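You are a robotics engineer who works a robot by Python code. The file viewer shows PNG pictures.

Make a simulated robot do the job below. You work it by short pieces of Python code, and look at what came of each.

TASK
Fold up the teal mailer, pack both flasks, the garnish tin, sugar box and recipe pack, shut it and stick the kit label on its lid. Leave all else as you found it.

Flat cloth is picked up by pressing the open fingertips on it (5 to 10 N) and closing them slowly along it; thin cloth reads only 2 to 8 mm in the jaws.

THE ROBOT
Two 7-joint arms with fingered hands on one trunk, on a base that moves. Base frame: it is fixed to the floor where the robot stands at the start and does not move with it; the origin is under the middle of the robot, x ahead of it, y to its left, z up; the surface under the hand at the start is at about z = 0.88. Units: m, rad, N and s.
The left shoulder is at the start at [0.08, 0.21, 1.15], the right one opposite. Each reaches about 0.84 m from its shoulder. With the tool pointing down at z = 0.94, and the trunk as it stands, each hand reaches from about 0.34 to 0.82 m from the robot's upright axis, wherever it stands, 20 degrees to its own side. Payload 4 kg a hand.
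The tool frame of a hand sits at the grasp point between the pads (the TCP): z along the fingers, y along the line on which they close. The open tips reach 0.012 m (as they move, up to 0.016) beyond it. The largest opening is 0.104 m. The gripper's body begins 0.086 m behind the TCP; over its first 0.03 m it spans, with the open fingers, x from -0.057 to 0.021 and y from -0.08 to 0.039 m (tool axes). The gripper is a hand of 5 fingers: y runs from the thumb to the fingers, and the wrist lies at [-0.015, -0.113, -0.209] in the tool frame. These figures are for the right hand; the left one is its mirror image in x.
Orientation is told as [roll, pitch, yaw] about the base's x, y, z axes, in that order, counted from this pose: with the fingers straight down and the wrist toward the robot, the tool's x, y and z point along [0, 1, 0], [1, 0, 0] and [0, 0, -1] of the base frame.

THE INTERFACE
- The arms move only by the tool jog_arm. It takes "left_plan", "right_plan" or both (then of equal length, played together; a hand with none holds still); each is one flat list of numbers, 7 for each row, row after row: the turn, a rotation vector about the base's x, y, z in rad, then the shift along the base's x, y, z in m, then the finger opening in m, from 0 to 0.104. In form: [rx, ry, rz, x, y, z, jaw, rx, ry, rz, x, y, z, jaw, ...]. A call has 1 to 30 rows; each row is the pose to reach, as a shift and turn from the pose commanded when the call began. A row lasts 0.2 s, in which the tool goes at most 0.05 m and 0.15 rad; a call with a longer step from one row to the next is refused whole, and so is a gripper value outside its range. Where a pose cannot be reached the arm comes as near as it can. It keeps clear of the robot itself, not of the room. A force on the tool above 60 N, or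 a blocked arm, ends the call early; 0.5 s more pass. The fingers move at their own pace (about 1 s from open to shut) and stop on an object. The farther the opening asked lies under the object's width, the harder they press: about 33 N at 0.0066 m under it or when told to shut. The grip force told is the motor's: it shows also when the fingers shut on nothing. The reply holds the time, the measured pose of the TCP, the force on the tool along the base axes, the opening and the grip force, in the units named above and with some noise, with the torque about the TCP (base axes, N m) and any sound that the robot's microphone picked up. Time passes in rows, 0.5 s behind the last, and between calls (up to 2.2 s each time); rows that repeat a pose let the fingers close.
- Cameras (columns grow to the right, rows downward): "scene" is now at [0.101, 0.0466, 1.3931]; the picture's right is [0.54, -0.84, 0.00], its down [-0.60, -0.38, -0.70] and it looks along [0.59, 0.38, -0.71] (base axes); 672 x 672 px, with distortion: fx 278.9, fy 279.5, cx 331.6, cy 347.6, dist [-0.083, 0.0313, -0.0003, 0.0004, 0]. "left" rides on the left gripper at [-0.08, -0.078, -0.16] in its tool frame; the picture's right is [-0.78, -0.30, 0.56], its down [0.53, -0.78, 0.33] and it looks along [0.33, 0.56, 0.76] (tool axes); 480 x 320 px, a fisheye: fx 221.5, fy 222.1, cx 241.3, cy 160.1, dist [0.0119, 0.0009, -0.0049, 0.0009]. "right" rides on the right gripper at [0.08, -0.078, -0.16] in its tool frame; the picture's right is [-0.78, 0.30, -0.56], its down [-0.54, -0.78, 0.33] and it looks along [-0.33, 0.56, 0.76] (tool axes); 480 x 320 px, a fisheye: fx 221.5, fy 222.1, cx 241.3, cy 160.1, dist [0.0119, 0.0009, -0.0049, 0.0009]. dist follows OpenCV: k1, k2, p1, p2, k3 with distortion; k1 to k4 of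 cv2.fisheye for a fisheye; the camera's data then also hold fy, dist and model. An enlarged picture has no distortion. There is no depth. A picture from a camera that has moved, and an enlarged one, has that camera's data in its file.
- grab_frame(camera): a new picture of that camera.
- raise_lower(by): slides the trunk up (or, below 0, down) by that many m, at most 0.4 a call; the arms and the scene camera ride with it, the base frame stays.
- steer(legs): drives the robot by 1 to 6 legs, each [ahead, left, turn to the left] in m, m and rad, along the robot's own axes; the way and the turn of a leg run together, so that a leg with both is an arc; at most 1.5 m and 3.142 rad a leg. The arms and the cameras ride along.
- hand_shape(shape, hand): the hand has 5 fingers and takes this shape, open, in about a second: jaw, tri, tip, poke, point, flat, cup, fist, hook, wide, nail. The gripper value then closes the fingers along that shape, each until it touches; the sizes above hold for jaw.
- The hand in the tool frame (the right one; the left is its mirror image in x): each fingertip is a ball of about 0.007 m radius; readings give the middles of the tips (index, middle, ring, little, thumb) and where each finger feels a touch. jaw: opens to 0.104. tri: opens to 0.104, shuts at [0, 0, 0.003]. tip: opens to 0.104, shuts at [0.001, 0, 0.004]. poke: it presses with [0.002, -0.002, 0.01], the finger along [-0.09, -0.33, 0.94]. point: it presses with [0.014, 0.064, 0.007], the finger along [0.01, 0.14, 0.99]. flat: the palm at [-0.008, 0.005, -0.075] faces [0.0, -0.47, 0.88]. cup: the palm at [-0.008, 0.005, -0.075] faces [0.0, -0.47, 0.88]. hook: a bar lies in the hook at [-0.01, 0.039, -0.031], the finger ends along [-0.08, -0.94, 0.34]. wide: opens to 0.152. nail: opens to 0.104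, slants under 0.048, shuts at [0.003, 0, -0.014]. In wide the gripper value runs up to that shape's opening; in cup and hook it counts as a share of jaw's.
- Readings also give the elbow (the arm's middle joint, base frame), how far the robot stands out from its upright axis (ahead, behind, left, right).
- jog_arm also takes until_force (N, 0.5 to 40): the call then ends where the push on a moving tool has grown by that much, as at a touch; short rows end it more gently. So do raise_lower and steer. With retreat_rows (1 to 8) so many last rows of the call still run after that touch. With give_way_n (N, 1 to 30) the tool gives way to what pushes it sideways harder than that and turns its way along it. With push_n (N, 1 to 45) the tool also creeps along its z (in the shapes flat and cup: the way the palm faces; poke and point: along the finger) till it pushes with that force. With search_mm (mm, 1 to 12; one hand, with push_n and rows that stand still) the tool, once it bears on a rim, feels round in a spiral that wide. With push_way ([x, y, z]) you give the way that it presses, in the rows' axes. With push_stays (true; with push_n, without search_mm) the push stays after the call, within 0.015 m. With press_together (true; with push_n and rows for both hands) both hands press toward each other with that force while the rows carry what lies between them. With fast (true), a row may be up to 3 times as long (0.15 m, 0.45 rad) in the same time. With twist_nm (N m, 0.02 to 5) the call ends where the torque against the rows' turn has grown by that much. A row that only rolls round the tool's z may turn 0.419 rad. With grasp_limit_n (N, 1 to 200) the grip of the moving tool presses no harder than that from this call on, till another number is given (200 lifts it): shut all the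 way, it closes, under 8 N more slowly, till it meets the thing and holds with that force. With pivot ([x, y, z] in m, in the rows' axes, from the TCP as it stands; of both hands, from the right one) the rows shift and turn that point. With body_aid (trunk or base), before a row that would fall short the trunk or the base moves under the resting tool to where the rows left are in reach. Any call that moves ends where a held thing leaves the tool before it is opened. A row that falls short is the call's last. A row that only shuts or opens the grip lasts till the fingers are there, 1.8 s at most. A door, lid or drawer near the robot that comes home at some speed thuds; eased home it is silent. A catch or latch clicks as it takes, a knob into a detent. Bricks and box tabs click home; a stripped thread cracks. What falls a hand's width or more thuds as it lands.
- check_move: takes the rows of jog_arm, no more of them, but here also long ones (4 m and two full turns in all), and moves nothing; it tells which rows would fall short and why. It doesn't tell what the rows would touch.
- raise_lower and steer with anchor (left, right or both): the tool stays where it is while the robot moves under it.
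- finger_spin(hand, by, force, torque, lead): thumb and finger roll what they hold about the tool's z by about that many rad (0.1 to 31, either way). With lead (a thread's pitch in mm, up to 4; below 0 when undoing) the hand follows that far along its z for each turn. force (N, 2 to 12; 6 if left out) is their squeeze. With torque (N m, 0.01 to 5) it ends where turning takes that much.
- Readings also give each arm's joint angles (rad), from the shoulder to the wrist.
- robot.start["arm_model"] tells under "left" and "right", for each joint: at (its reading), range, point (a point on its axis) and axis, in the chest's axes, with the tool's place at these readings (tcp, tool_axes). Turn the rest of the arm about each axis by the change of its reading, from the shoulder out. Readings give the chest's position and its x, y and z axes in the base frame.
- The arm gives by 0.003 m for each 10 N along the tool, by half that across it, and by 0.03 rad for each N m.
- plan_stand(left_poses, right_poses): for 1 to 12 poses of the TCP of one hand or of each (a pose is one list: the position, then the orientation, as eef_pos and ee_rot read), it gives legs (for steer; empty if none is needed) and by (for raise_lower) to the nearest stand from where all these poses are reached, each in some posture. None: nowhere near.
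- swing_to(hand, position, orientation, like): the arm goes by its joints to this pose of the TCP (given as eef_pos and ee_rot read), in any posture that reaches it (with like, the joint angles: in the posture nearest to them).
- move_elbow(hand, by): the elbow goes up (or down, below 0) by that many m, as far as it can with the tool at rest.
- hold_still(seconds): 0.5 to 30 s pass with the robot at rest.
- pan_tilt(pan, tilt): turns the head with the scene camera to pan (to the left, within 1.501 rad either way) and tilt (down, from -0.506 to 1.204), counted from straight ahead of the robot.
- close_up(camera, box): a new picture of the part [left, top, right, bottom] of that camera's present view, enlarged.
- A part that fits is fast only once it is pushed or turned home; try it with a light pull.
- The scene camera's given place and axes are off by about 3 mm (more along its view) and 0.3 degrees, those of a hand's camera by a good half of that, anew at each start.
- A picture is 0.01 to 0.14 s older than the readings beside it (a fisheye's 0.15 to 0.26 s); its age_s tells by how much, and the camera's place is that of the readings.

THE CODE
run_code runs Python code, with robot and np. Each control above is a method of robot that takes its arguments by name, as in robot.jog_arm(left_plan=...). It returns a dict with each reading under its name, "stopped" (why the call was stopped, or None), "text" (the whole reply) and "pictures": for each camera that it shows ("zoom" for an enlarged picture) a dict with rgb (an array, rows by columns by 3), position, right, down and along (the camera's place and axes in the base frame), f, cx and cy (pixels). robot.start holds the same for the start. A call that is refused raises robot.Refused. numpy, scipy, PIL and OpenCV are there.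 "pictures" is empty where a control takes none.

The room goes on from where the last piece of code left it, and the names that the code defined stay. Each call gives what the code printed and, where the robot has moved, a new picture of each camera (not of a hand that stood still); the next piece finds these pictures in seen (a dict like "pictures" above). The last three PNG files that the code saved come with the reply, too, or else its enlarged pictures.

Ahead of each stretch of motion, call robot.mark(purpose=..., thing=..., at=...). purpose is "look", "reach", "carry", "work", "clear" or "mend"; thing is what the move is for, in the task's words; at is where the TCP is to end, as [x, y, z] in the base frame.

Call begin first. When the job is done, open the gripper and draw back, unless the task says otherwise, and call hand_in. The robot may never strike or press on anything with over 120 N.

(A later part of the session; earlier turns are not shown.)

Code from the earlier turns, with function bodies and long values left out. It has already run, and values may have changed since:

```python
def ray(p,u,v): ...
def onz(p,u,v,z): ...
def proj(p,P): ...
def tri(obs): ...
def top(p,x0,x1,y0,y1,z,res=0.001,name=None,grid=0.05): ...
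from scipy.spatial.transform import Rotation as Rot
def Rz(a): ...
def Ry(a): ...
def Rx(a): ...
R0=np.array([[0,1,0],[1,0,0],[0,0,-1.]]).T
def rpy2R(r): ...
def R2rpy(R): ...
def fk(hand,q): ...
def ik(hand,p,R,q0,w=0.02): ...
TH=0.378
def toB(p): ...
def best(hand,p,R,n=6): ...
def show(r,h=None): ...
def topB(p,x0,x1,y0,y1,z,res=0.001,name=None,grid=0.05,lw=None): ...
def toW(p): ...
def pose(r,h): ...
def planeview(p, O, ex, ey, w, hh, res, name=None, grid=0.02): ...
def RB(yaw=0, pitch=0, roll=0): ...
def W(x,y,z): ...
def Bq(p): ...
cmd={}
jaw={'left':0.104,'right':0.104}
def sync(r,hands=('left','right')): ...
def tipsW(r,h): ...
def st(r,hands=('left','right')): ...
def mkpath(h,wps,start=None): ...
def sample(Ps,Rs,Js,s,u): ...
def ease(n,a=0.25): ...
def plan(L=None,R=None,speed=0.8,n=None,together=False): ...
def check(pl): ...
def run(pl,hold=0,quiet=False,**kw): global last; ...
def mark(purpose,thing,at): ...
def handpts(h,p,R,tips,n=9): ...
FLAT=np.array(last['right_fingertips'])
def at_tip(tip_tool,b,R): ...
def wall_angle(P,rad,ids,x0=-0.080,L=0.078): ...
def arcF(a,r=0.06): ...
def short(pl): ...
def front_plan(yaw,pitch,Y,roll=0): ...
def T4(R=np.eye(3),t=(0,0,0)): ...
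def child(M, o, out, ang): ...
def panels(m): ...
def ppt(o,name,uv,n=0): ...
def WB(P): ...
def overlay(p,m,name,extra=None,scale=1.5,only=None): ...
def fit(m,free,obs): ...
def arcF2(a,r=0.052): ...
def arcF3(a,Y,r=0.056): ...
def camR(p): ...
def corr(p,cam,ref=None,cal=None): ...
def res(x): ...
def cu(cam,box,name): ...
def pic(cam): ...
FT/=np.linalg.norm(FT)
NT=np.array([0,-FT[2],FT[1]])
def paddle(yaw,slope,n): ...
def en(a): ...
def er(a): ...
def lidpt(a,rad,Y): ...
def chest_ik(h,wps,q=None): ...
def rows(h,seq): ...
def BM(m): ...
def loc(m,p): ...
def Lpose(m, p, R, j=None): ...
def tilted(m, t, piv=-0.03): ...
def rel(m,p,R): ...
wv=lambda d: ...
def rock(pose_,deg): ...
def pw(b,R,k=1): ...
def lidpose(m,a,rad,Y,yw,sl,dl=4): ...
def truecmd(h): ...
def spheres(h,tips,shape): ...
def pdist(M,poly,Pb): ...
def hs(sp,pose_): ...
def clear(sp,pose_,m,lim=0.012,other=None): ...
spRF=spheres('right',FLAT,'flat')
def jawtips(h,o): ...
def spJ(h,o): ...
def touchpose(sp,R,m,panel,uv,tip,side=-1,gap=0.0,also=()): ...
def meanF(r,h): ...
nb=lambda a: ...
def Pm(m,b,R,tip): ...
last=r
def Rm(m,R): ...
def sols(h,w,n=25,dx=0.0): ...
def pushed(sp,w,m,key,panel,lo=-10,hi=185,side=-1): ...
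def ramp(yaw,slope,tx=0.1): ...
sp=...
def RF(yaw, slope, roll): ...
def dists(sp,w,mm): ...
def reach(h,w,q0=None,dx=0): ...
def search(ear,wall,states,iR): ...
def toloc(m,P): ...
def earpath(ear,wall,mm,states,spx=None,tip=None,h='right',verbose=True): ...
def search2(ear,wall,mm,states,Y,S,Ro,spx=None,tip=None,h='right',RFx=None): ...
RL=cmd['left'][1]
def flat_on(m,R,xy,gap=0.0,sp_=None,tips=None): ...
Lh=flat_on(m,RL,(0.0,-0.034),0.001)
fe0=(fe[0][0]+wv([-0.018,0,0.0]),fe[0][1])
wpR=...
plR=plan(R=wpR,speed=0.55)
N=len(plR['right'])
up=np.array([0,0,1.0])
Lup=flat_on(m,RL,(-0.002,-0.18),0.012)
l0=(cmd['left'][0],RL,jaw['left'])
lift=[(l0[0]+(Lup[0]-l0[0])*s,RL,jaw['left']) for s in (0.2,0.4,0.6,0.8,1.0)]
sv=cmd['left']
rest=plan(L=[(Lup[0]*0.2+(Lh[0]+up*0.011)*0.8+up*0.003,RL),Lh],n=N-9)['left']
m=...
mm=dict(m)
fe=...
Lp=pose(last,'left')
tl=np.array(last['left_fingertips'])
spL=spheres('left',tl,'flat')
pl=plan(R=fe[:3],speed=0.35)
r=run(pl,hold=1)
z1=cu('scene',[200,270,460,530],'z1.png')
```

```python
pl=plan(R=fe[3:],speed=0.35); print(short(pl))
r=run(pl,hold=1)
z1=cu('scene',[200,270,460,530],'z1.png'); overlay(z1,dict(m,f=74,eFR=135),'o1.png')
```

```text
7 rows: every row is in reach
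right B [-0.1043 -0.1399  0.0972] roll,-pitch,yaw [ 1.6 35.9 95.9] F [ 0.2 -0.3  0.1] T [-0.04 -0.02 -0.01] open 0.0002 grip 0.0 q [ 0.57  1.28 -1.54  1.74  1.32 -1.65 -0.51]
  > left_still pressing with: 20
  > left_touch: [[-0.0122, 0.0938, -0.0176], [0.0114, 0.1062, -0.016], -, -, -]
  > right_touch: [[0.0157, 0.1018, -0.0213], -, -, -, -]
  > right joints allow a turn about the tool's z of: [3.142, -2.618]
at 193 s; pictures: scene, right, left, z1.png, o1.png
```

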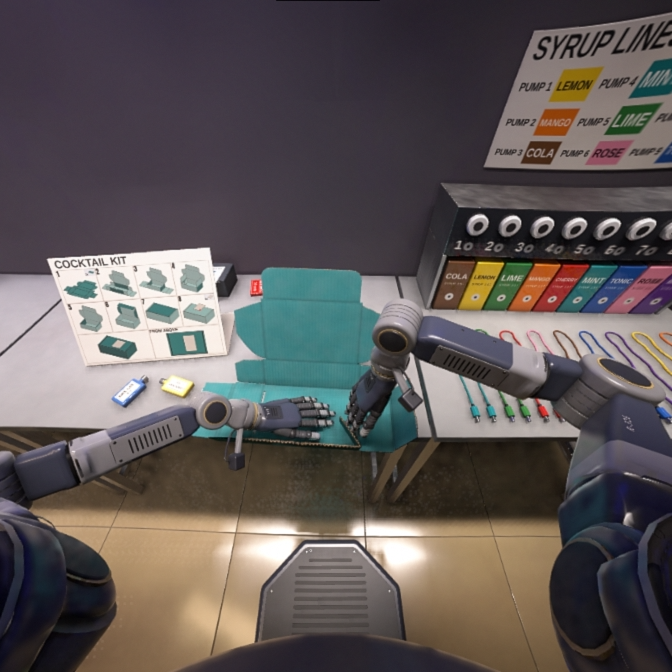

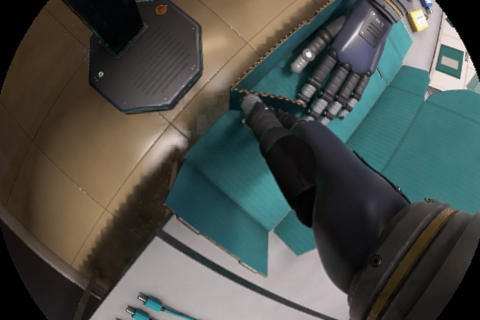

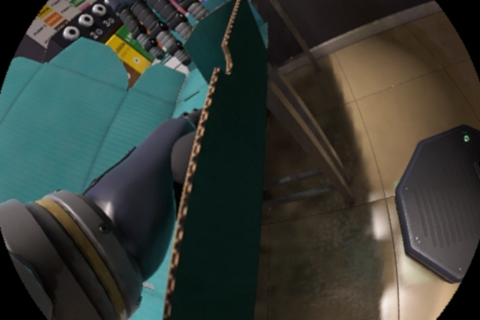

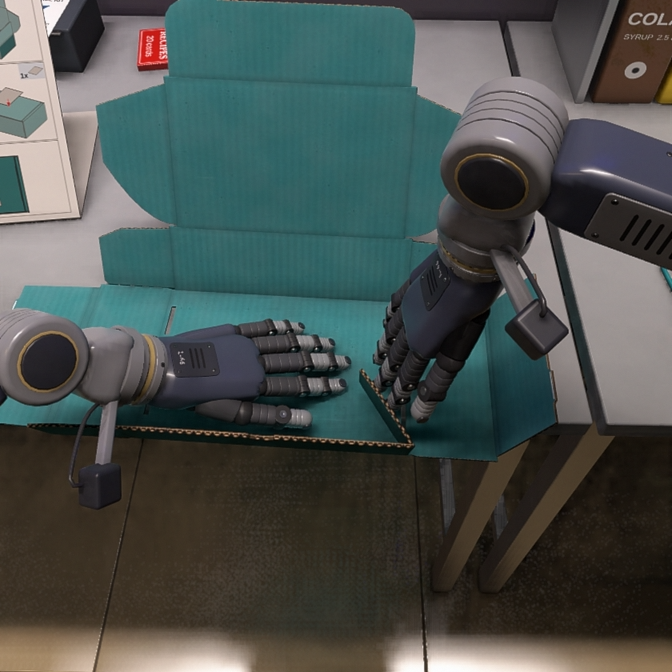

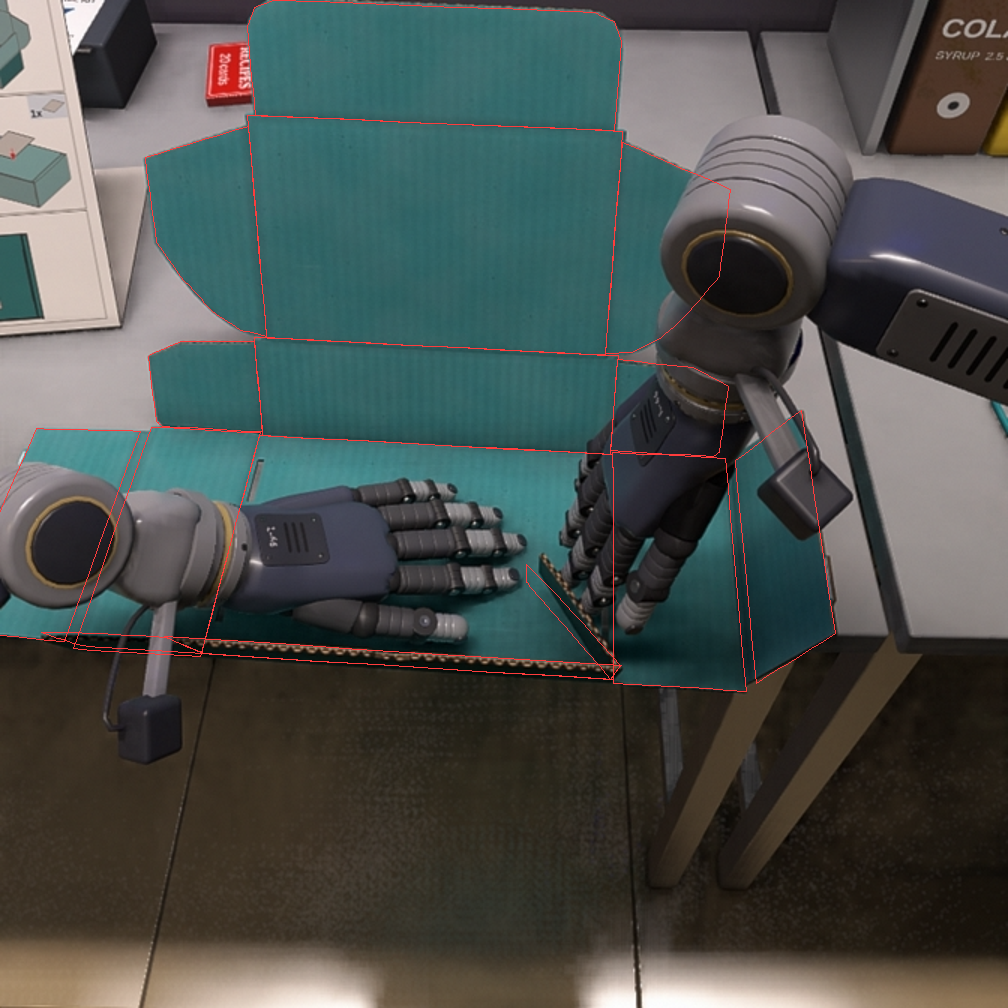

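```python
mfit=fit(dict(m,eFR=125),['eFR','f'],[(z1,'eFR',3,(361,371)),(z1,'eFL',3,(30,424))])
fx=earpath('eFR','f',mm,[(72,145,0.057,0.035,RF(102,75,8),0)])
mm2=dict(m,eFR=68)
be=earpath('eBR','b',mm2,[(76,0,0.058,0.027,RF(118,61,48),0),(92,25,0.056,0.024,RF(116,62,47),0),(84,55,0.052,0.028,RF(100,68,35),0),(74,85,0.048,0.035,RF(80,73,18),0),(68,112,0.05,0.04,RF(66,75,5),0),(64,143,0.05,0.04,RF(58,75,0),0)])
be0=Pm(m,(0.150,-0.188,0.024),RF(118,61,46),FLAT[1]); print(clear(spRF,be0,mm2,0.03),reach('right',be0)[0])
wpR=[fx[0],fx[0],fe[4],(fe[3][0]+wv([0.003,-0.008,0.005]),fe[3][1]),Pm(m,(-0.005,-0.19,0.075),RF(88,70,0),FLAT[1]),Pm(m,(0.06,-0.222,0.098),RF(98,64,20),FLAT[1]),Pm(m,(0.135,-0.235,0.07),RF(110,60,38),FLAT[1]),Pm(m,(0.152,-0.21,0.035),RF(116,60,44),FLAT[1]),be0]
pl=plan(R=wpR,speed=0.55); print(short(pl))
for w in pl['right']: print(toloc(m,w[0]+w[1]@FLAT[1]).round(3),'|',clear(spRF,w,mm2,0.015))
print(short(plan(R=wpR+be,speed=0.9)))
```

```text
{'eFR': 126.8548, 'f': 72.2601} res [-0.6 -0.9 -2.9 -0. ]
72 145 [[-0.045 -0.091  0.049]] idxT on eFR at u=0.043 v=-0.053 (s=0.020) | eFR:idxT -0 True
76 0 [[ 0.118 -0.184  0.019]] idxT on eBR at u=0.058 v=0.041 (s=0.031) | eBR:idxT -0 TABLE:ringT 14 True
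92 25 [[ 0.08  -0.187  0.024]] idxT on eBR at u=0.062 v=0.043 (s=0.026) | eBR:idxT -0 sR:midT 17 TABLE:ringT 19 True
84 55 [[ 0.056 -0.176  0.031]] idxT on eBR at u=0.067 v=0.041 (s=0.025) | eBR:idxT -0 True
74 85 [[ 0.046 -0.148  0.046]] idxT on eBR at u=0.071 v=0.042 (s=0.018) | eBR:idxT -0 True
68 112 [[ 0.05  -0.116  0.056]] midT on eBR at u=0.050 v=0.040 (s=0.010) | eBR:midT -0 wR:litT 21 True
64 143 [[ 0.064 -0.092  0.053]] midT on eBR at u=0.050 v=0.040 (s=0.010) | b:litT 17 eBR:midT -0 lid:litT 18 wR:litT 15 True
eBR:idx 18 TABLE:ringT 19 True
16 rows: every row is in reach
[[-0.045 -0.091  0.049]] | 
[[-0.039 -0.103  0.048]] | 
[[-0.035 -0.127  0.046]] | eFR:idx -6
[[-0.032 -0.15   0.046]] | eFR:mid -7
[[-0.022 -0.172  0.059]] | eFR:midT 8
[[-0.006 -0.189  0.074]] | 
[[ 0.013 -0.202  0.084]] | 
[[ 0.035 -0.213  0.093]] | 
[[ 0.06  -0.222  0.098]] | 
[[ 0.086 -0.229  0.094]] | 
[[ 0.113 -0.234  0.084]] | 
[[ 0.134 -0.235  0.071]] | 
[[ 0.145 -0.226  0.053]] | 
[[ 0.152 -0.211  0.035]] | 
[[ 0.152 -0.197  0.028]] | 
[[ 0.15  -0.188  0.024]] | 
16 rows: every row is in reach
at 193 s; pictures: scene
```

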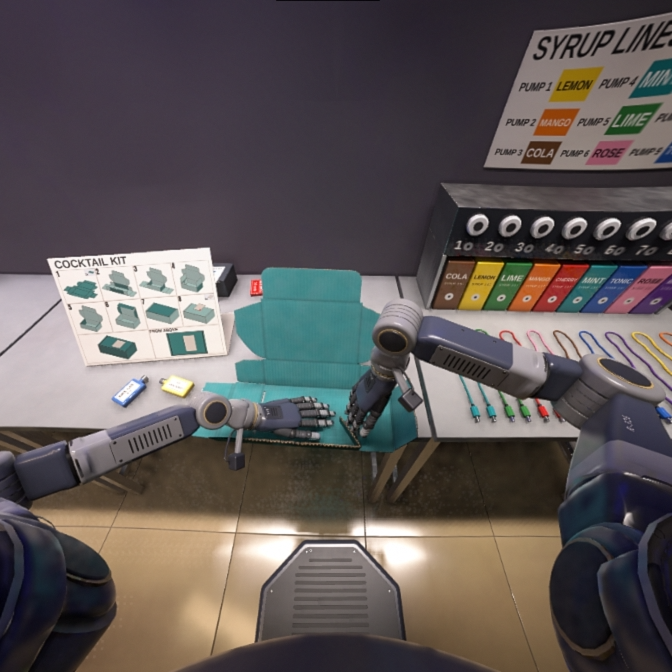

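```python
pl['right']=[pl['right'][0]]*1+pl['right']
mark('reach','teal mailer',be0[0])
r=run(pl)
z1=cu('scene',[200,270,460,530],'z1.png'); overlay(z1,mm2,'o1.png')
```

```text
right B [ 0.058  -0.243   0.0628] roll,-pitch,yaw [23.1 27.8 86.9] F [-0.7 -0.1  0.2] T [ 0.01 -0.   -0.01] open 0.0963 grip 0.1 q [ 0.23  1.36 -1.37  0.3   1.55 -1.72 -1.24]
  > left_still pressing with: 20
  > left_touch: [[-0.0126, 0.0955, -0.019], [0.0107, 0.107, -0.0168], [0.0318, 0.0969, -0.0185], -, -]
  > right joints allow a turn about the tool's z of: [2.967, 0.0]
at 196 s; pictures: scene, right, left, z1.png, o1.png
```

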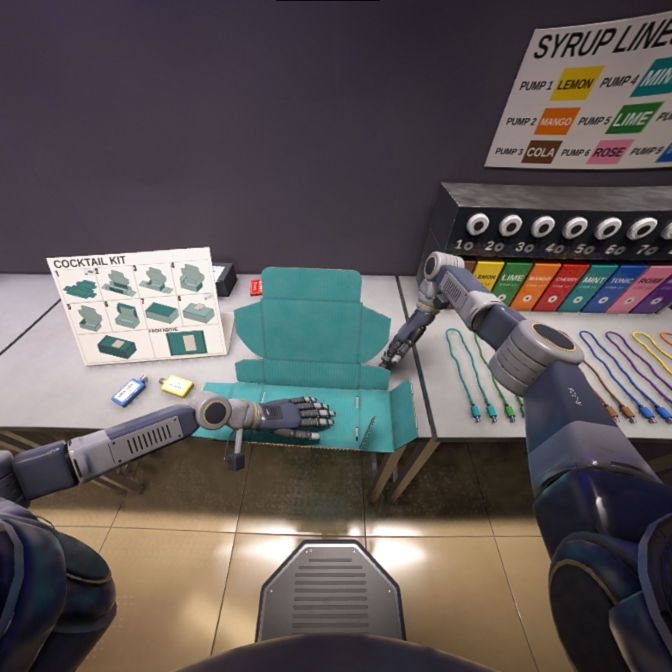

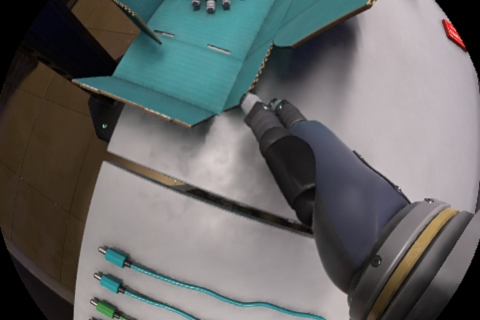

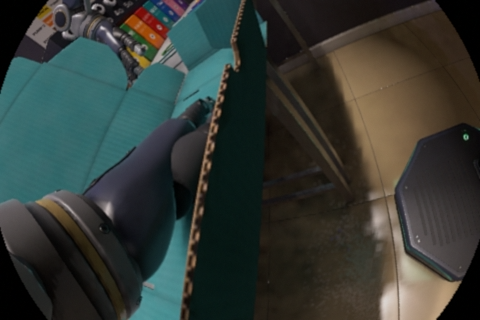

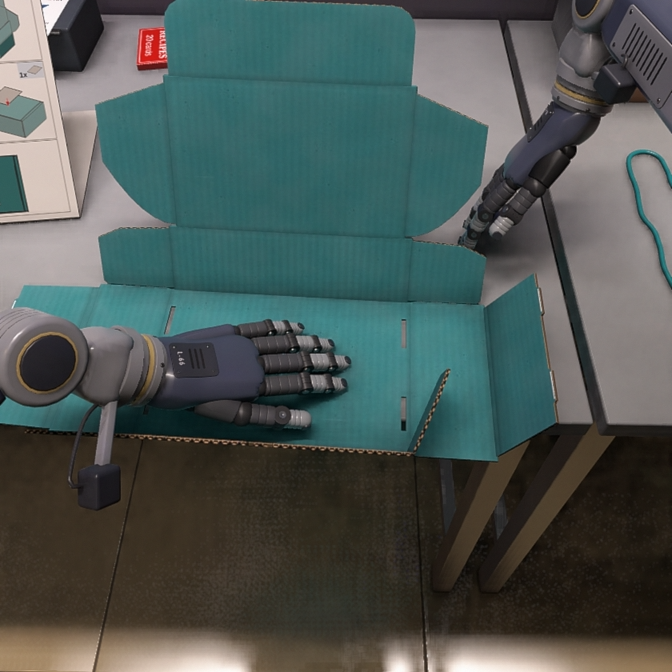

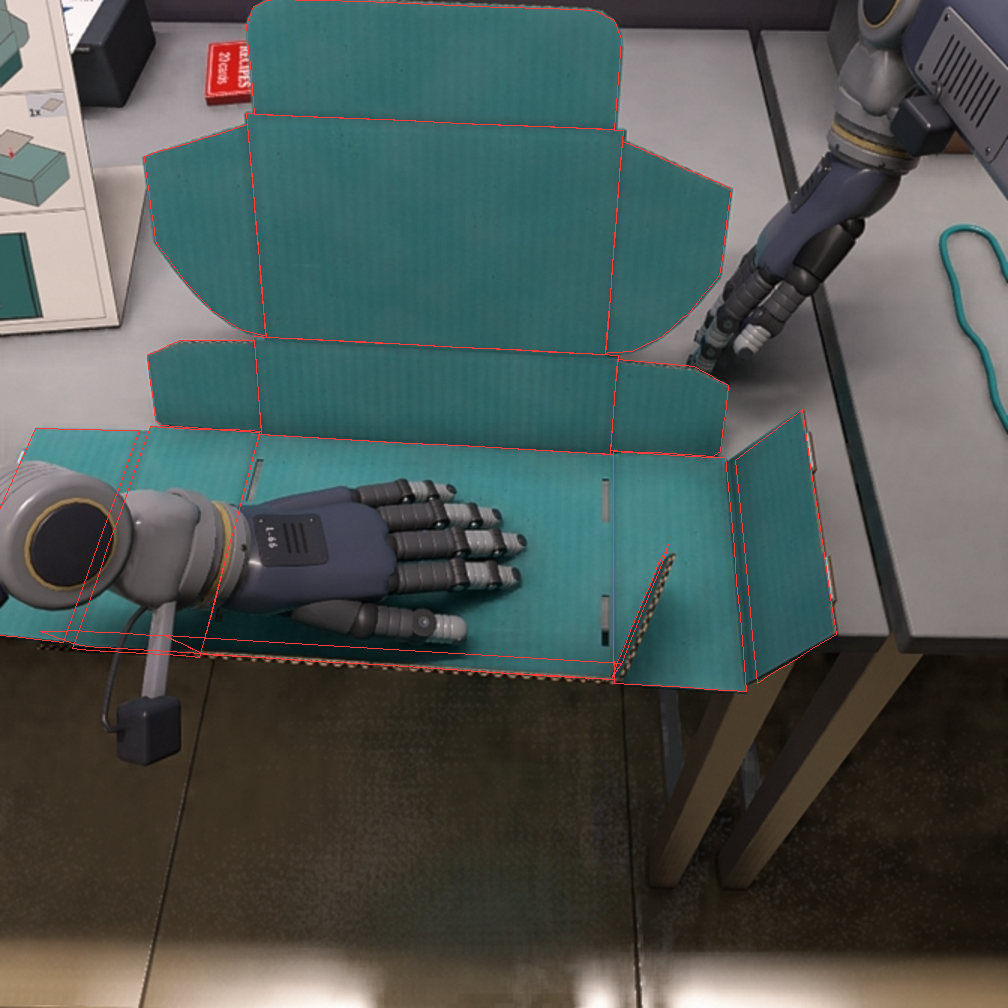

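```python
m=fit(dict(m,eFR=68,f=68),['eFR','f'],[(z1,'eFR',3,(448,370)),(z1,'eFL',3,(27,432))]); mm2=dict(m)
mark('work','teal mailer',be[-1][0])
pl=plan(R=be[:3],speed=0.35); print(short(pl))
r=run(pl,hold=1)
z1=cu('scene',[200,270,460,530],'z1.png'); overlay(z1,dict(m,b=84,eBR=55),'o1.png')
```

```text
{'eFR': 67.8932, 'f': 66.4413} res [ 0.  -0.1 -2.4 -0.4]
9 rows: every row is in reach
right B [-0.0519 -0.2164  0.0735] roll,-pitch,yaw [14.8 32.  74.8] F [ 0.2 -1.2 -0.7] T [-0.06  0.   -0.03] open 0.0001 grip 0.1 q [ 0.71  1.26 -1.48  1.34  1.47 -1.63 -0.54]
  > left_still pressing with: 20
  > left_touch: [-, [0.0111, 0.1061, -0.0159], -, -, -]
  > right_touch: [[0.0174, 0.1049, -0.0244], -, -, -, -]
  > right joints allow a turn about the tool's z of: [2.967, -1.222]
at 199 s; pictures: scene, right, left, z1.png, o1.png
```

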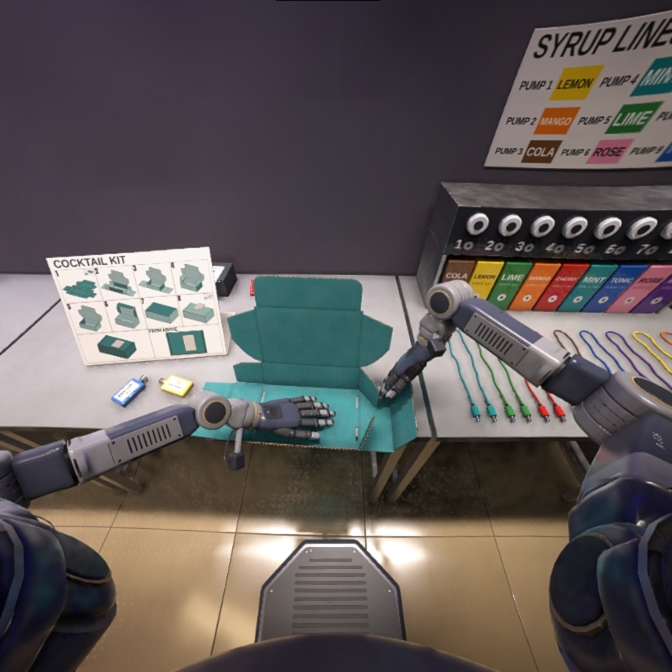

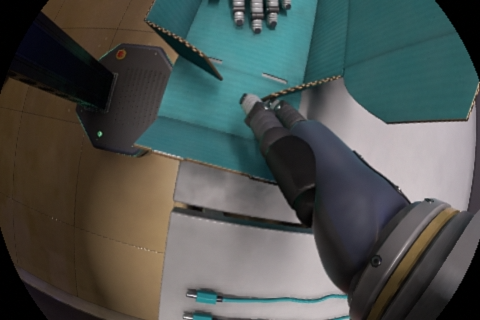

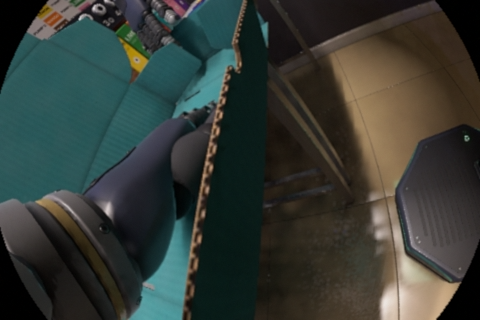

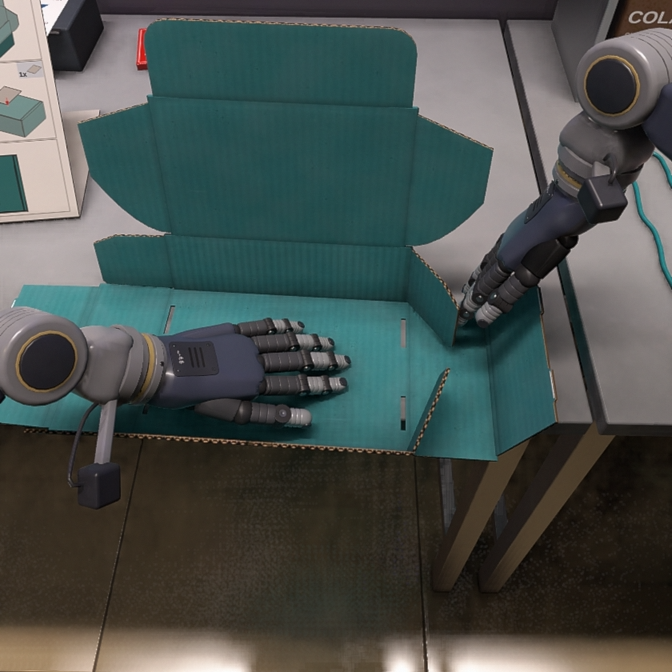

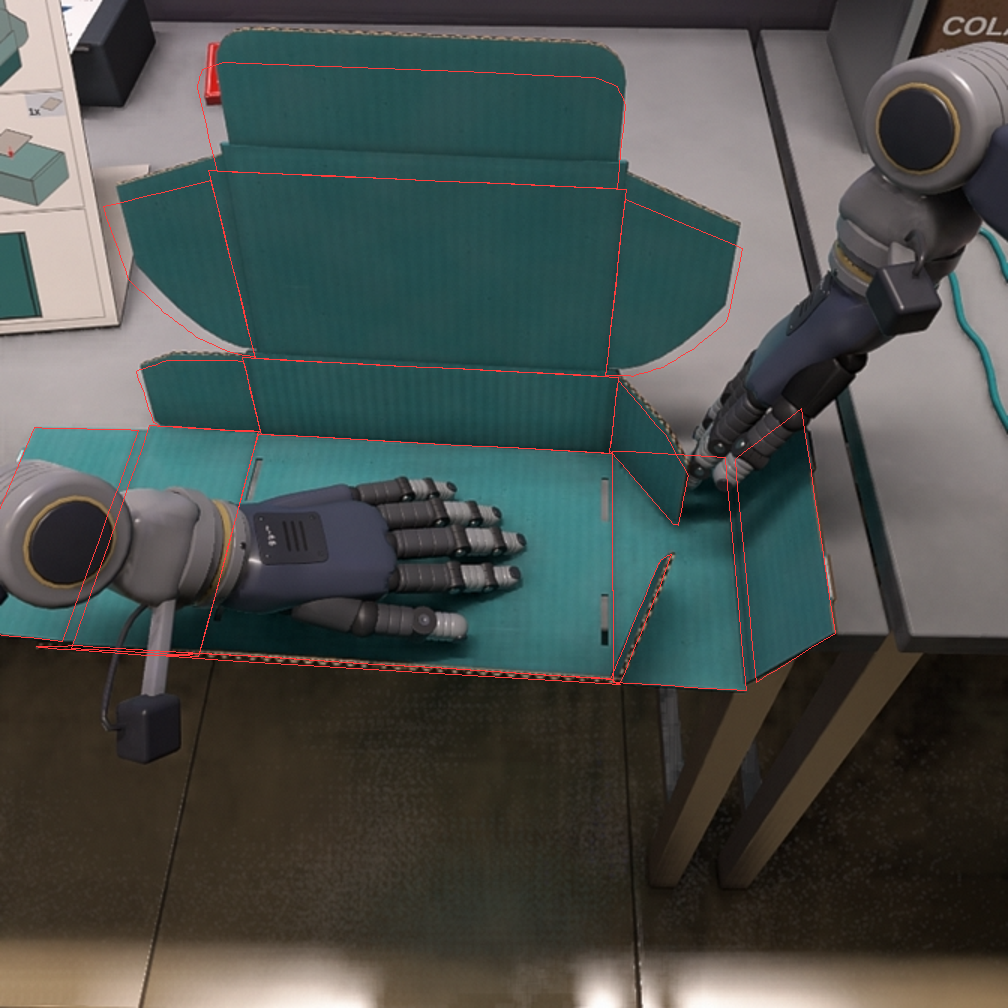

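```python
be2=earpath('eBR','b',mm2,[(74,70,0.042,0.03,RF(88,71,24),0),(70,90,0.040,0.033,RF(76,74,13),0),(66,115,0.046,0.036,RF(64,75,4),0),(62,143,0.05,0.036,RF(58,75,0),0)])
pl=plan(R=be2,speed=0.35); print(short(pl))
r=run(pl,hold=1)
z1=cu('scene',[200,270,460,530],'z1.png'); overlay(z1,dict(m,b=62,eBR=135),'o1.png')
```

```text
74 70 [[ 0.059 -0.161  0.038]] idxT on eBR at u=0.063 v=0.038 (s=0.022) | eBR:idxT -0 wR:palm 20 True
70 90 [[ 0.055 -0.141  0.045]] idxT on eBR at u=0.064 v=0.037 (s=0.016) | eBR:idxT -0 True
66 115 [[ 0.054 -0.115  0.052]] midT on eBR at u=0.046 v=0.036 (s=0.010) | eBR:midT -0 wR:litT 21 True
62 143 [[ 0.064 -0.092  0.05 ]] midT on eBR at u=0.050 v=0.036 (s=0.010) | b:litT 18 eBR:midT -0 lid:litT 20 wR:litT 17 True
8 rows: every row is in reach
right B [-0.0603 -0.1185  0.0978] roll,-pitch,yaw [ 0.2 36.1 57.7] F [-0.6  0.   0.8] T [-0.03  0.01  0.02] open 0.0001 grip 0.1 q [ 0.47  1.32 -1.49  1.5   1.31 -1.62 -0.01]
  > left_still pressing with: 20
  > left_touch: [-, [0.011, 0.1064, -0.0158], -, -, -]
  > right_touch: [-, [-0.0141, 0.1139, -0.0184], -, -, -]
  > right joints allow a turn about the tool's z of: [2.443, -1.396]
at 201 s; pictures: scene, right, z1.png, o1.png
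```

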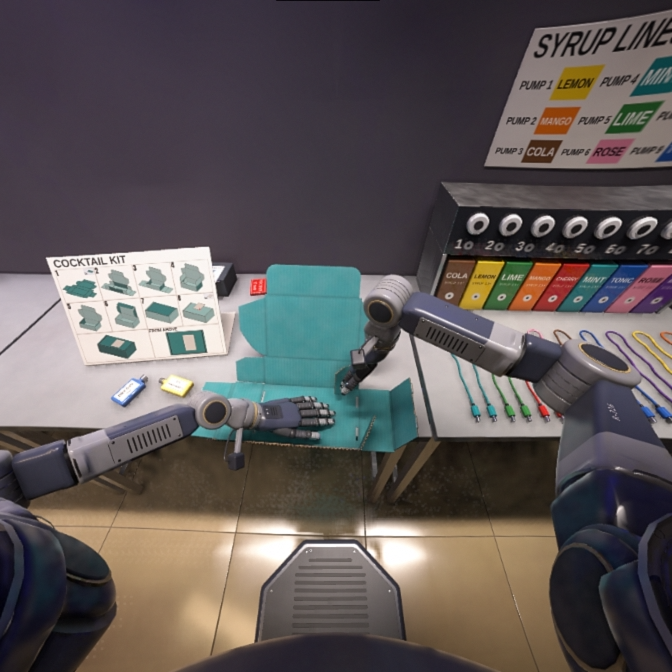

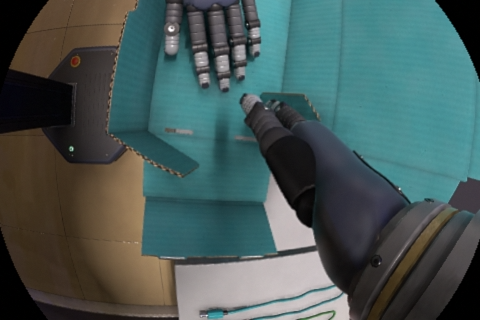

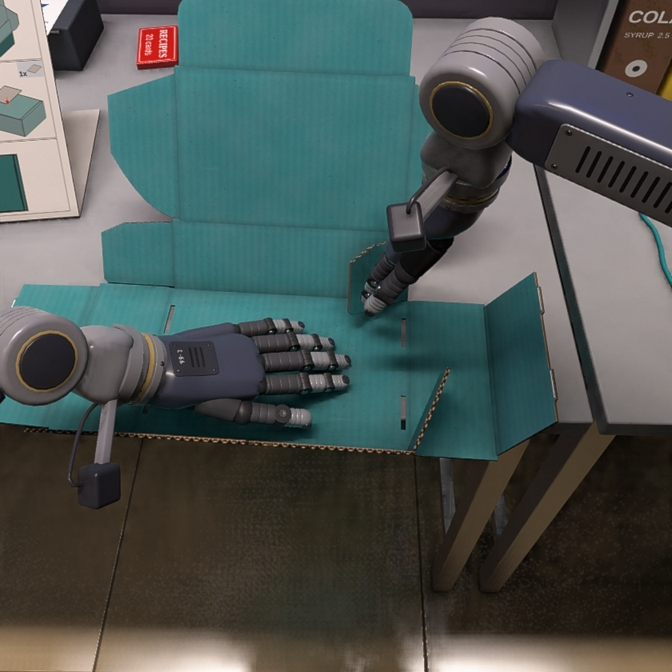

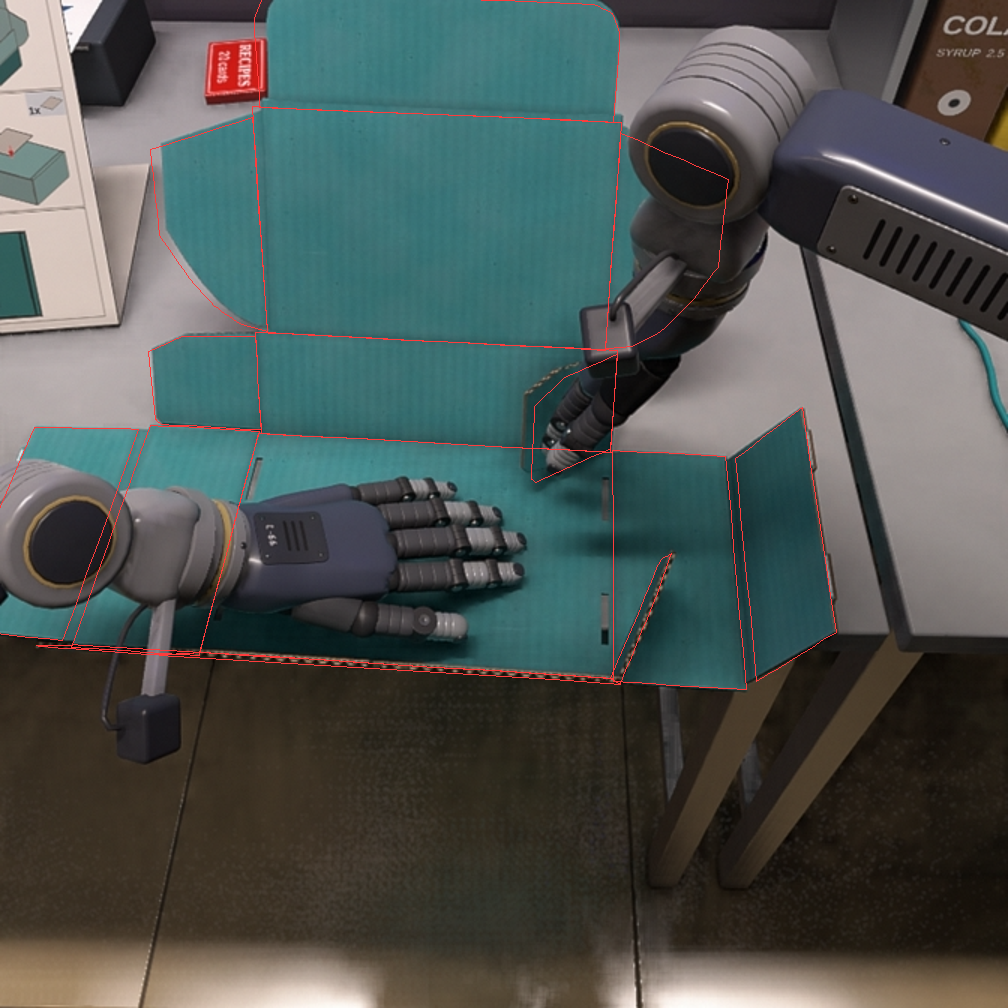

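```python
mf=fit(dict(m,eBR=145,b=56),['eBR','b','lid','wL'],[(z1,'eBR',3,(350,263)),(z1,'eBL',3,(103,232)),(z1,'lid',1,(175,66)),(z1,'lid',2,(413,77)),(z1,'wL',5,(109,97)),(z1,'eBR',2,(349,311))])
print(clear(spRF,pose(last,'right'),mf,0.03))
print([ (np.degrees(Rot.from_matrix(Rz(-TH)@w[1]@R0.T).as_euler('xyz')).round(0).tolist(), (Rz(-TH)@w[1]@FT).round(2).tolist(),(Rz(-TH)@w[1]@NT).round(2).tolist()) for w in sp[:6]])
print([toloc(m,w[0]+w[1]@FLAT[3]).round(3) for w in sp[:3]])
print(ppt(panels(m),'sR',2),ppt(panels(m),'iR',2))
```

```text
{'eBR': 141.6095, 'b': 57.0848, 'lid': 0.3498, 'wL': -0.4331} res [ 0.7 -1.2 -2.3  0.6  0.4  1.1  0.   0.1 -0.5 -1.5 -0.4  0.5]
b:litT 25 eBR:midT 1 lid:litT 27 wR:litT 25
[([-14.0, -6.0, 79.0], [0.32, 0.79, -0.53], [0.08, -0.58, -0.81]), ([-14.0, -6.0, 79.0], [0.32, 0.79, -0.53], [0.08, -0.58, -0.81]), ([-14.0, -6.0, 79.0], [0.32, 0.79, -0.53], [0.08, -0.58, -0.81]), ([-13.0, -6.0, 80.0], [0.29, 0.8, -0.53], [0.08, -0.57, -0.82]), ([-11.0, -6.0, 83.0], [0.22, 0.82, -0.53], [0.08, -0.56, -0.83]), ([-6.0, -7.0, 81.0], [0.19, 0.83, -0.53], [-0.0, -0.54, -0.84])]
[array([[-0.054, -0.301,  0.   ]]), array([[-0.054, -0.301,  0.029]]), array([[-0.037, -0.307,  0.034]])]
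[-0.1546 -0.1492  0.003 ] [-0.1503 -0.1871  0.0754]
at 201 s; pictures: none, as the robot has not moved
```

```python
m.update(b=60,lid=1.0,eBR=73,wR=6)
mm=dict(m)
def show(spx,w,m2,key,panel,h='right',tip=None,other=None):
    tip=FLAT[1] if tip is None else tip
    s,a=pushed(spx,w,m2,key,panel); m3=dict(m2,**{key:a+1 if a else m2[key]})
    print(toloc(m,w[0]+w[1]@tip).round(3),s,'|',clear(spx,w,m3,0.015,other),reach(h,w)[0])
for R_ in (RF(62,8,0),RF(55,8,-8),RF(70,8,0)):
    w=Pm(m,(-0.066,-0.183,-0.016),R_,FLAT[2]); print(toloc(m,w[0]+FLAT@w[1].T).round(3)); print(clear(spRF,w,mm,0.02),reach('right',w))
```

```text
[[-0.106 -0.167 -0.011]
 [-0.081 -0.166 -0.013]
 [-0.066 -0.183 -0.016]
 [-0.056 -0.215 -0.015]
 [-0.159 -0.196 -0.016]]
sR:ring 0 iR:ring 4 TABLE:litT 4 (np.True_, array([ 1.8375,  0.9312, -2.4453,  1.5423,  2.499 , -0.7107, -2.1803]))
[[-0.105 -0.163 -0.017]
 [-0.08  -0.164 -0.016]
 [-0.066 -0.183 -0.016]
 [-0.059 -0.216 -0.012]
 [-0.159 -0.187 -0.027]]
sR:ring -0 iR:ring 6 TABLE:litT 8 (np.False_, array([ 1.8375,  0.963 , -2.5356,  1.5909,  2.7015, -0.5603, -2.4482]))
[[-0.108 -0.173 -0.011]
 [-0.083 -0.168 -0.013]
 [-0.066 -0.183 -0.016]
 [-0.051 -0.213 -0.015]
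 [-0.156 -0.209 -0.016]]
sR:ring 1 iR:ring 4 TABLE:litT -0 (np.True_, array([ 1.8375,  0.8201, -2.2524,  1.4498,  2.2081, -0.9661, -2.0107]))
at 201 s; pictures: none, as the robot has not moved
```

```python
for R_ in (RF(62,8,0),RF(68,20,-10)):
    w=Pm(m,(-0.068,-0.183,-0.022),R_,FLAT[2]); sols('right',w,14); print()
print(Bq(np.array(last['chest position'])), last['right_elbow'], Bq(np.array(last['right_elbow'])))
```

```text
elbow [-0.48 -0.15  0.1 ] [ 0.84 -0.23 -0.04  1.52  1.09 -1.75 -1.96]
   elbow [-0.5  -0.16  0.1 ] [ 0.6  -0.23  0.14  1.52  1.15 -1.7  -1.93]
   elbow [-0.5  -0.17  0.1 ] [ 0.49 -0.24  0.22  1.52  1.18 -1.68 -1.92]
   elbow [-0.45 -0.12  0.1 ] [ 1.39 -0.26 -0.42  1.52  0.93 -1.87 -2.03]
   elbow [-0.53 -0.2   0.11] [-0.03 -0.3   0.57  1.52 -1.8   1.54  1.26]
   elbow [-0.42 -0.1   0.11] [ 1.71 -0.32 -0.62  1.52 -2.35  1.95  1.04]
   elbow [-0.55 -0.24  0.11] [-0.33 -0.37  0.72  1.52  1.47 -1.41 -1.86]
   elbow [-0.55 -0.25  0.12] [-0.42 -0.4   0.76  1.52  1.51 -1.37 -1.85]
   elbow [-0.5  -0.46  0.23] [-1.35 -0.95  0.67  1.52 -0.53  0.69  0.88]
   elbow [-0.17 -0.17  0.24] [-0.14  0.99  2.51  1.52  2.4   1.98  0.02]
   elbow [-0.47 -0.48  0.25] [-1.47 -1.02  0.6   1.52 -0.26  0.64  0.7 ]
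   elbow [-0.46 -0.48  0.25] [-1.48 -1.03  0.6   1.52 -0.24  0.64  0.68]

   elbow [-0.49 -0.17  0.1 ] [ 0.61 -0.19  0.07  1.67 -2.18  1.73  1.16]
   elbow [-0.46 -0.14  0.1 ] [ 1.28 -0.22 -0.47  1.67  0.82 -1.83 -2.07]
   elbow [-0.52 -0.22  0.1 ] [-0.25 -0.27  0.72  1.67  1.16 -1.55 -1.88]
   elbow [-0.51 -0.45  0.22] [ 1.84  0.94 -2.31  1.67  1.98 -0.72 -1.88]
   elbow [-0.51 -0.45  0.22] [ 1.84  0.94 -2.31  1.67  1.98 -0.72 -1.88]
   elbow [-0.47 -0.48  0.26] [ 1.67  1.08 -2.4   1.67 -0.84  0.55  1.08]
   elbow [-0.15 -0.15  0.28] [-0.21  1.14  2.45  1.67  2.32  1.83 -0.15]
   elbow [-0.41 -0.5   0.3 ] [ 1.47  1.23 -2.54  1.67 -0.22  0.43  0.64]
   elbow [-0.14 -0.18  0.3 ] [-0.08  1.23  2.54  1.67 -0.98 -1.72  2.9 ]
   elbow [-0.14 -0.18  0.3 ] [-0.08  1.23  2.54  1.67 -0.98 -1.72  2.9 ]

[-0.5014 -0.001   0.3883] [0.5738, -0.0917, 1.1905] [-0.1759 -0.3655  0.3105]
at 201 s; pictures: none, as the robot has not moved
```

```python
Ru=RF(67,16,-8)
under=Pm(m,(-0.068,-0.183,-0.026),Ru,FLAT[2]); print(toloc(m,under[0]+FLAT@Ru.T).round(3),clear(spRF,under,mm,0.02))
wpA=[be2[2],be2[1],(be2[0][0]+wv([-0.004,-0.008,0.008]),be2[0][1]),Pm(m,(0.025,-0.19,0.088),RF(82,64,10),FLAT[1]),Pm(m,(-0.07,-0.2,0.112),RF(78,50,0),FLAT[1]),Pm(m,(-0.14,-0.185,0.06),RF(73,32,-5),FLAT[1]),Pm(m,(-0.135,-0.176,-0.015),RF(69,19,-8),FLAT[1]),(under[0]+wv([-0.018,-0.003,-0.004]),Ru),under]
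pl=plan(R=wpA,speed=0.65); print(short(pl))
for w in pl['right']: print(toloc(m,w[0]+w[1]@FLAT[1]).round(3),'|',clear(spRF,w,mm,0.015))
sw=[(under[0]+wv([0,0.002,0.03]),Ru),(under[0]+wv([0.003,0.008,0.058]),Ru),Pm(m,(-0.06,-0.168,0.04),RF(74,14,-6),FLAT[1]),Pm(m,(-0.04,-0.16,0.052),RF(80,14,-4),FLAT[1]),Pm(m,(-0.03,-0.145,0.06),RF(83,14,-2),FLAT[1]),Pm(m,(-0.028,-0.132,0.062),RF(84,14,0),FLAT[1])]
for w in sw: show(spRF,w,mm,'sR','sR')
```

```text
[[-0.11  -0.171 -0.026]
 [-0.085 -0.168 -0.027]
 [-0.068 -0.183 -0.026]
 [-0.054 -0.213 -0.018]
 [-0.159 -0.207 -0.03 ]] sR:ring 6 iR:ring 9 TABLE:litT 3
20 rows: every row is in reach
[[ 0.06  -0.101  0.051]] | eBR:litT -5
[[ 0.054 -0.115  0.052]] | eBR:ring -2
[[ 0.054 -0.134  0.046]] | eBR:mid -7
[[ 0.057 -0.16   0.045]] | eBR:idxT -2
[[ 0.049 -0.177  0.054]] | 
[[ 0.035 -0.185  0.079]] | 
[[ 0.017 -0.193  0.091]] | 
[[-0.015 -0.2    0.1  ]] | 
[[-0.051 -0.202  0.107]] | 
[[-0.078 -0.198  0.113]] | 
[[-0.102 -0.192  0.106]] | 
[[-0.125 -0.187  0.088]] | 
[[-0.138 -0.184  0.067]] | 
[[-0.14  -0.185  0.047]] | 
[[-0.139 -0.183  0.022]] | 
[[-0.137 -0.179 -0.002]] | 
[[-0.132 -0.175 -0.019]] | sR:litT 15
[[-0.111 -0.173 -0.031]] | sR:litT 14
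[[-0.095 -0.17  -0.03 ]] | sR:ring 11 TABLE:litT 13
[[-0.085 -0.168 -0.027]] | sR:ring 6 iR:ring 9 TABLE:litT 3
[[-0.085 -0.166  0.003]] 18 midT(0.037,-0.085) | sR:midT 0 iR:ring 8 TABLE:litT 11 True
[[-0.083 -0.159  0.031]] 57 midT(0.043,-0.083) | sR:midT 1 True
[[-0.06  -0.168  0.04 ]] 54 midT(0.056,-0.060) | sR:midT 0 True
[[-0.04  -0.16   0.052]] 67 midT(0.061,-0.040) | eFR:midT -0 sR:midT 1 True
[[-0.03  -0.145  0.06 ]] 82 midT(0.062,-0.030) | eFR:mid -6 sR:midT 0 True
[[-0.028 -0.132  0.062]] 95 midT(0.061,-0.028) | eFR:idx -7 sR:midT 1 True
at 201 s; pictures: scene
```

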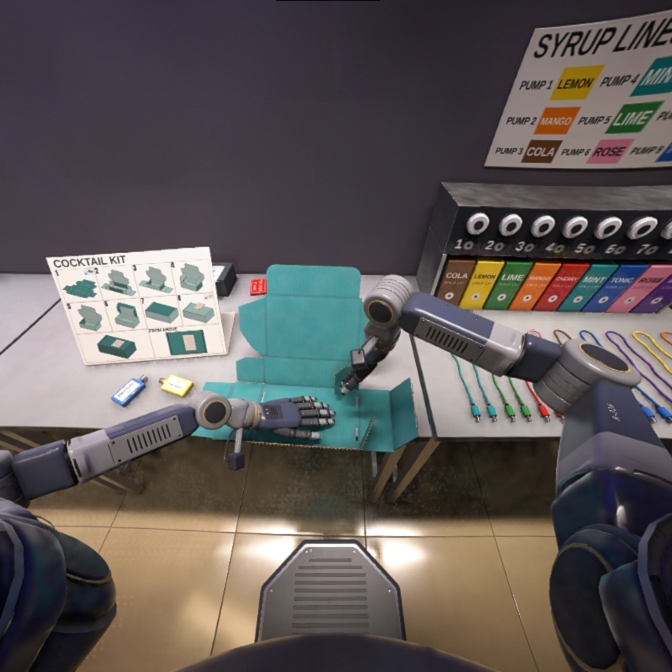

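```python
under=Pm(m,(-0.070,-0.198,-0.024),Ru,FLAT[2]); print(toloc(m,under[0]+FLAT@Ru.T).round(3),clear(spRF,under,mm,0.02))
wpA=[be2[2],be2[1],(be2[0][0]+wv([-0.004,-0.008,0.008]),be2[0][1]),Pm(m,(0.025,-0.19,0.088),RF(82,64,10),FLAT[1]),Pm(m,(-0.07,-0.2,0.112),RF(78,50,0),FLAT[1]),Pm(m,(-0.14,-0.192,0.06),RF(73,32,-5),FLAT[1]),Pm(m,(-0.137,-0.188,-0.013),RF(69,19,-8),FLAT[1]),(under[0]+wv([-0.018,-0.003,-0.005]),Ru),under]
pl=plan(R=wpA,speed=0.65); print(short(pl))
print([clear(spRF,w,mm,0.008) for w in pl['right']])
mark('reach','teal mailer',under[0])
r=run(pl)
z1=cu('scene',[200,270,460,530],'z1.png'); overlay(z1,mm,'o1.png')
```

```text
[[-0.112 -0.186 -0.024]
 [-0.087 -0.183 -0.025]
 [-0.07  -0.198 -0.024]
 [-0.056 -0.228 -0.016]
 [-0.161 -0.222 -0.028]] sR:ring 9 iR:ring 12 TABLE:litT 6
19 rows: every row is in reach
['eBR:litT -5', 'eBR:ring -4', 'eBR:mid -9', 'eBR:idxT 2', '', '', '', '', '', '', '', '', '', '', '', '', '', '', 'TABLE:litT 6']
right B [-0.1893 -0.2072 -0.0813] roll,-pitch,yaw [ -8.1 -22.5  72.2] F [-0.9  1.4 -0.3] T [ 0.02 -0.01  0.  ] open 0.0001 grip 0.0 q [ 1.75  1.03 -2.38  1.57  2.38 -0.68 -2.16]
  > left_still pressing with: 20
  > left_touch: [-, [0.0103, 0.106, -0.016], -, -, -]
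  > right joints allow a turn about the tool's z of: [0.349, -3.491]
at 206 s; pictures: scene, right, z1.png, o1.png
```

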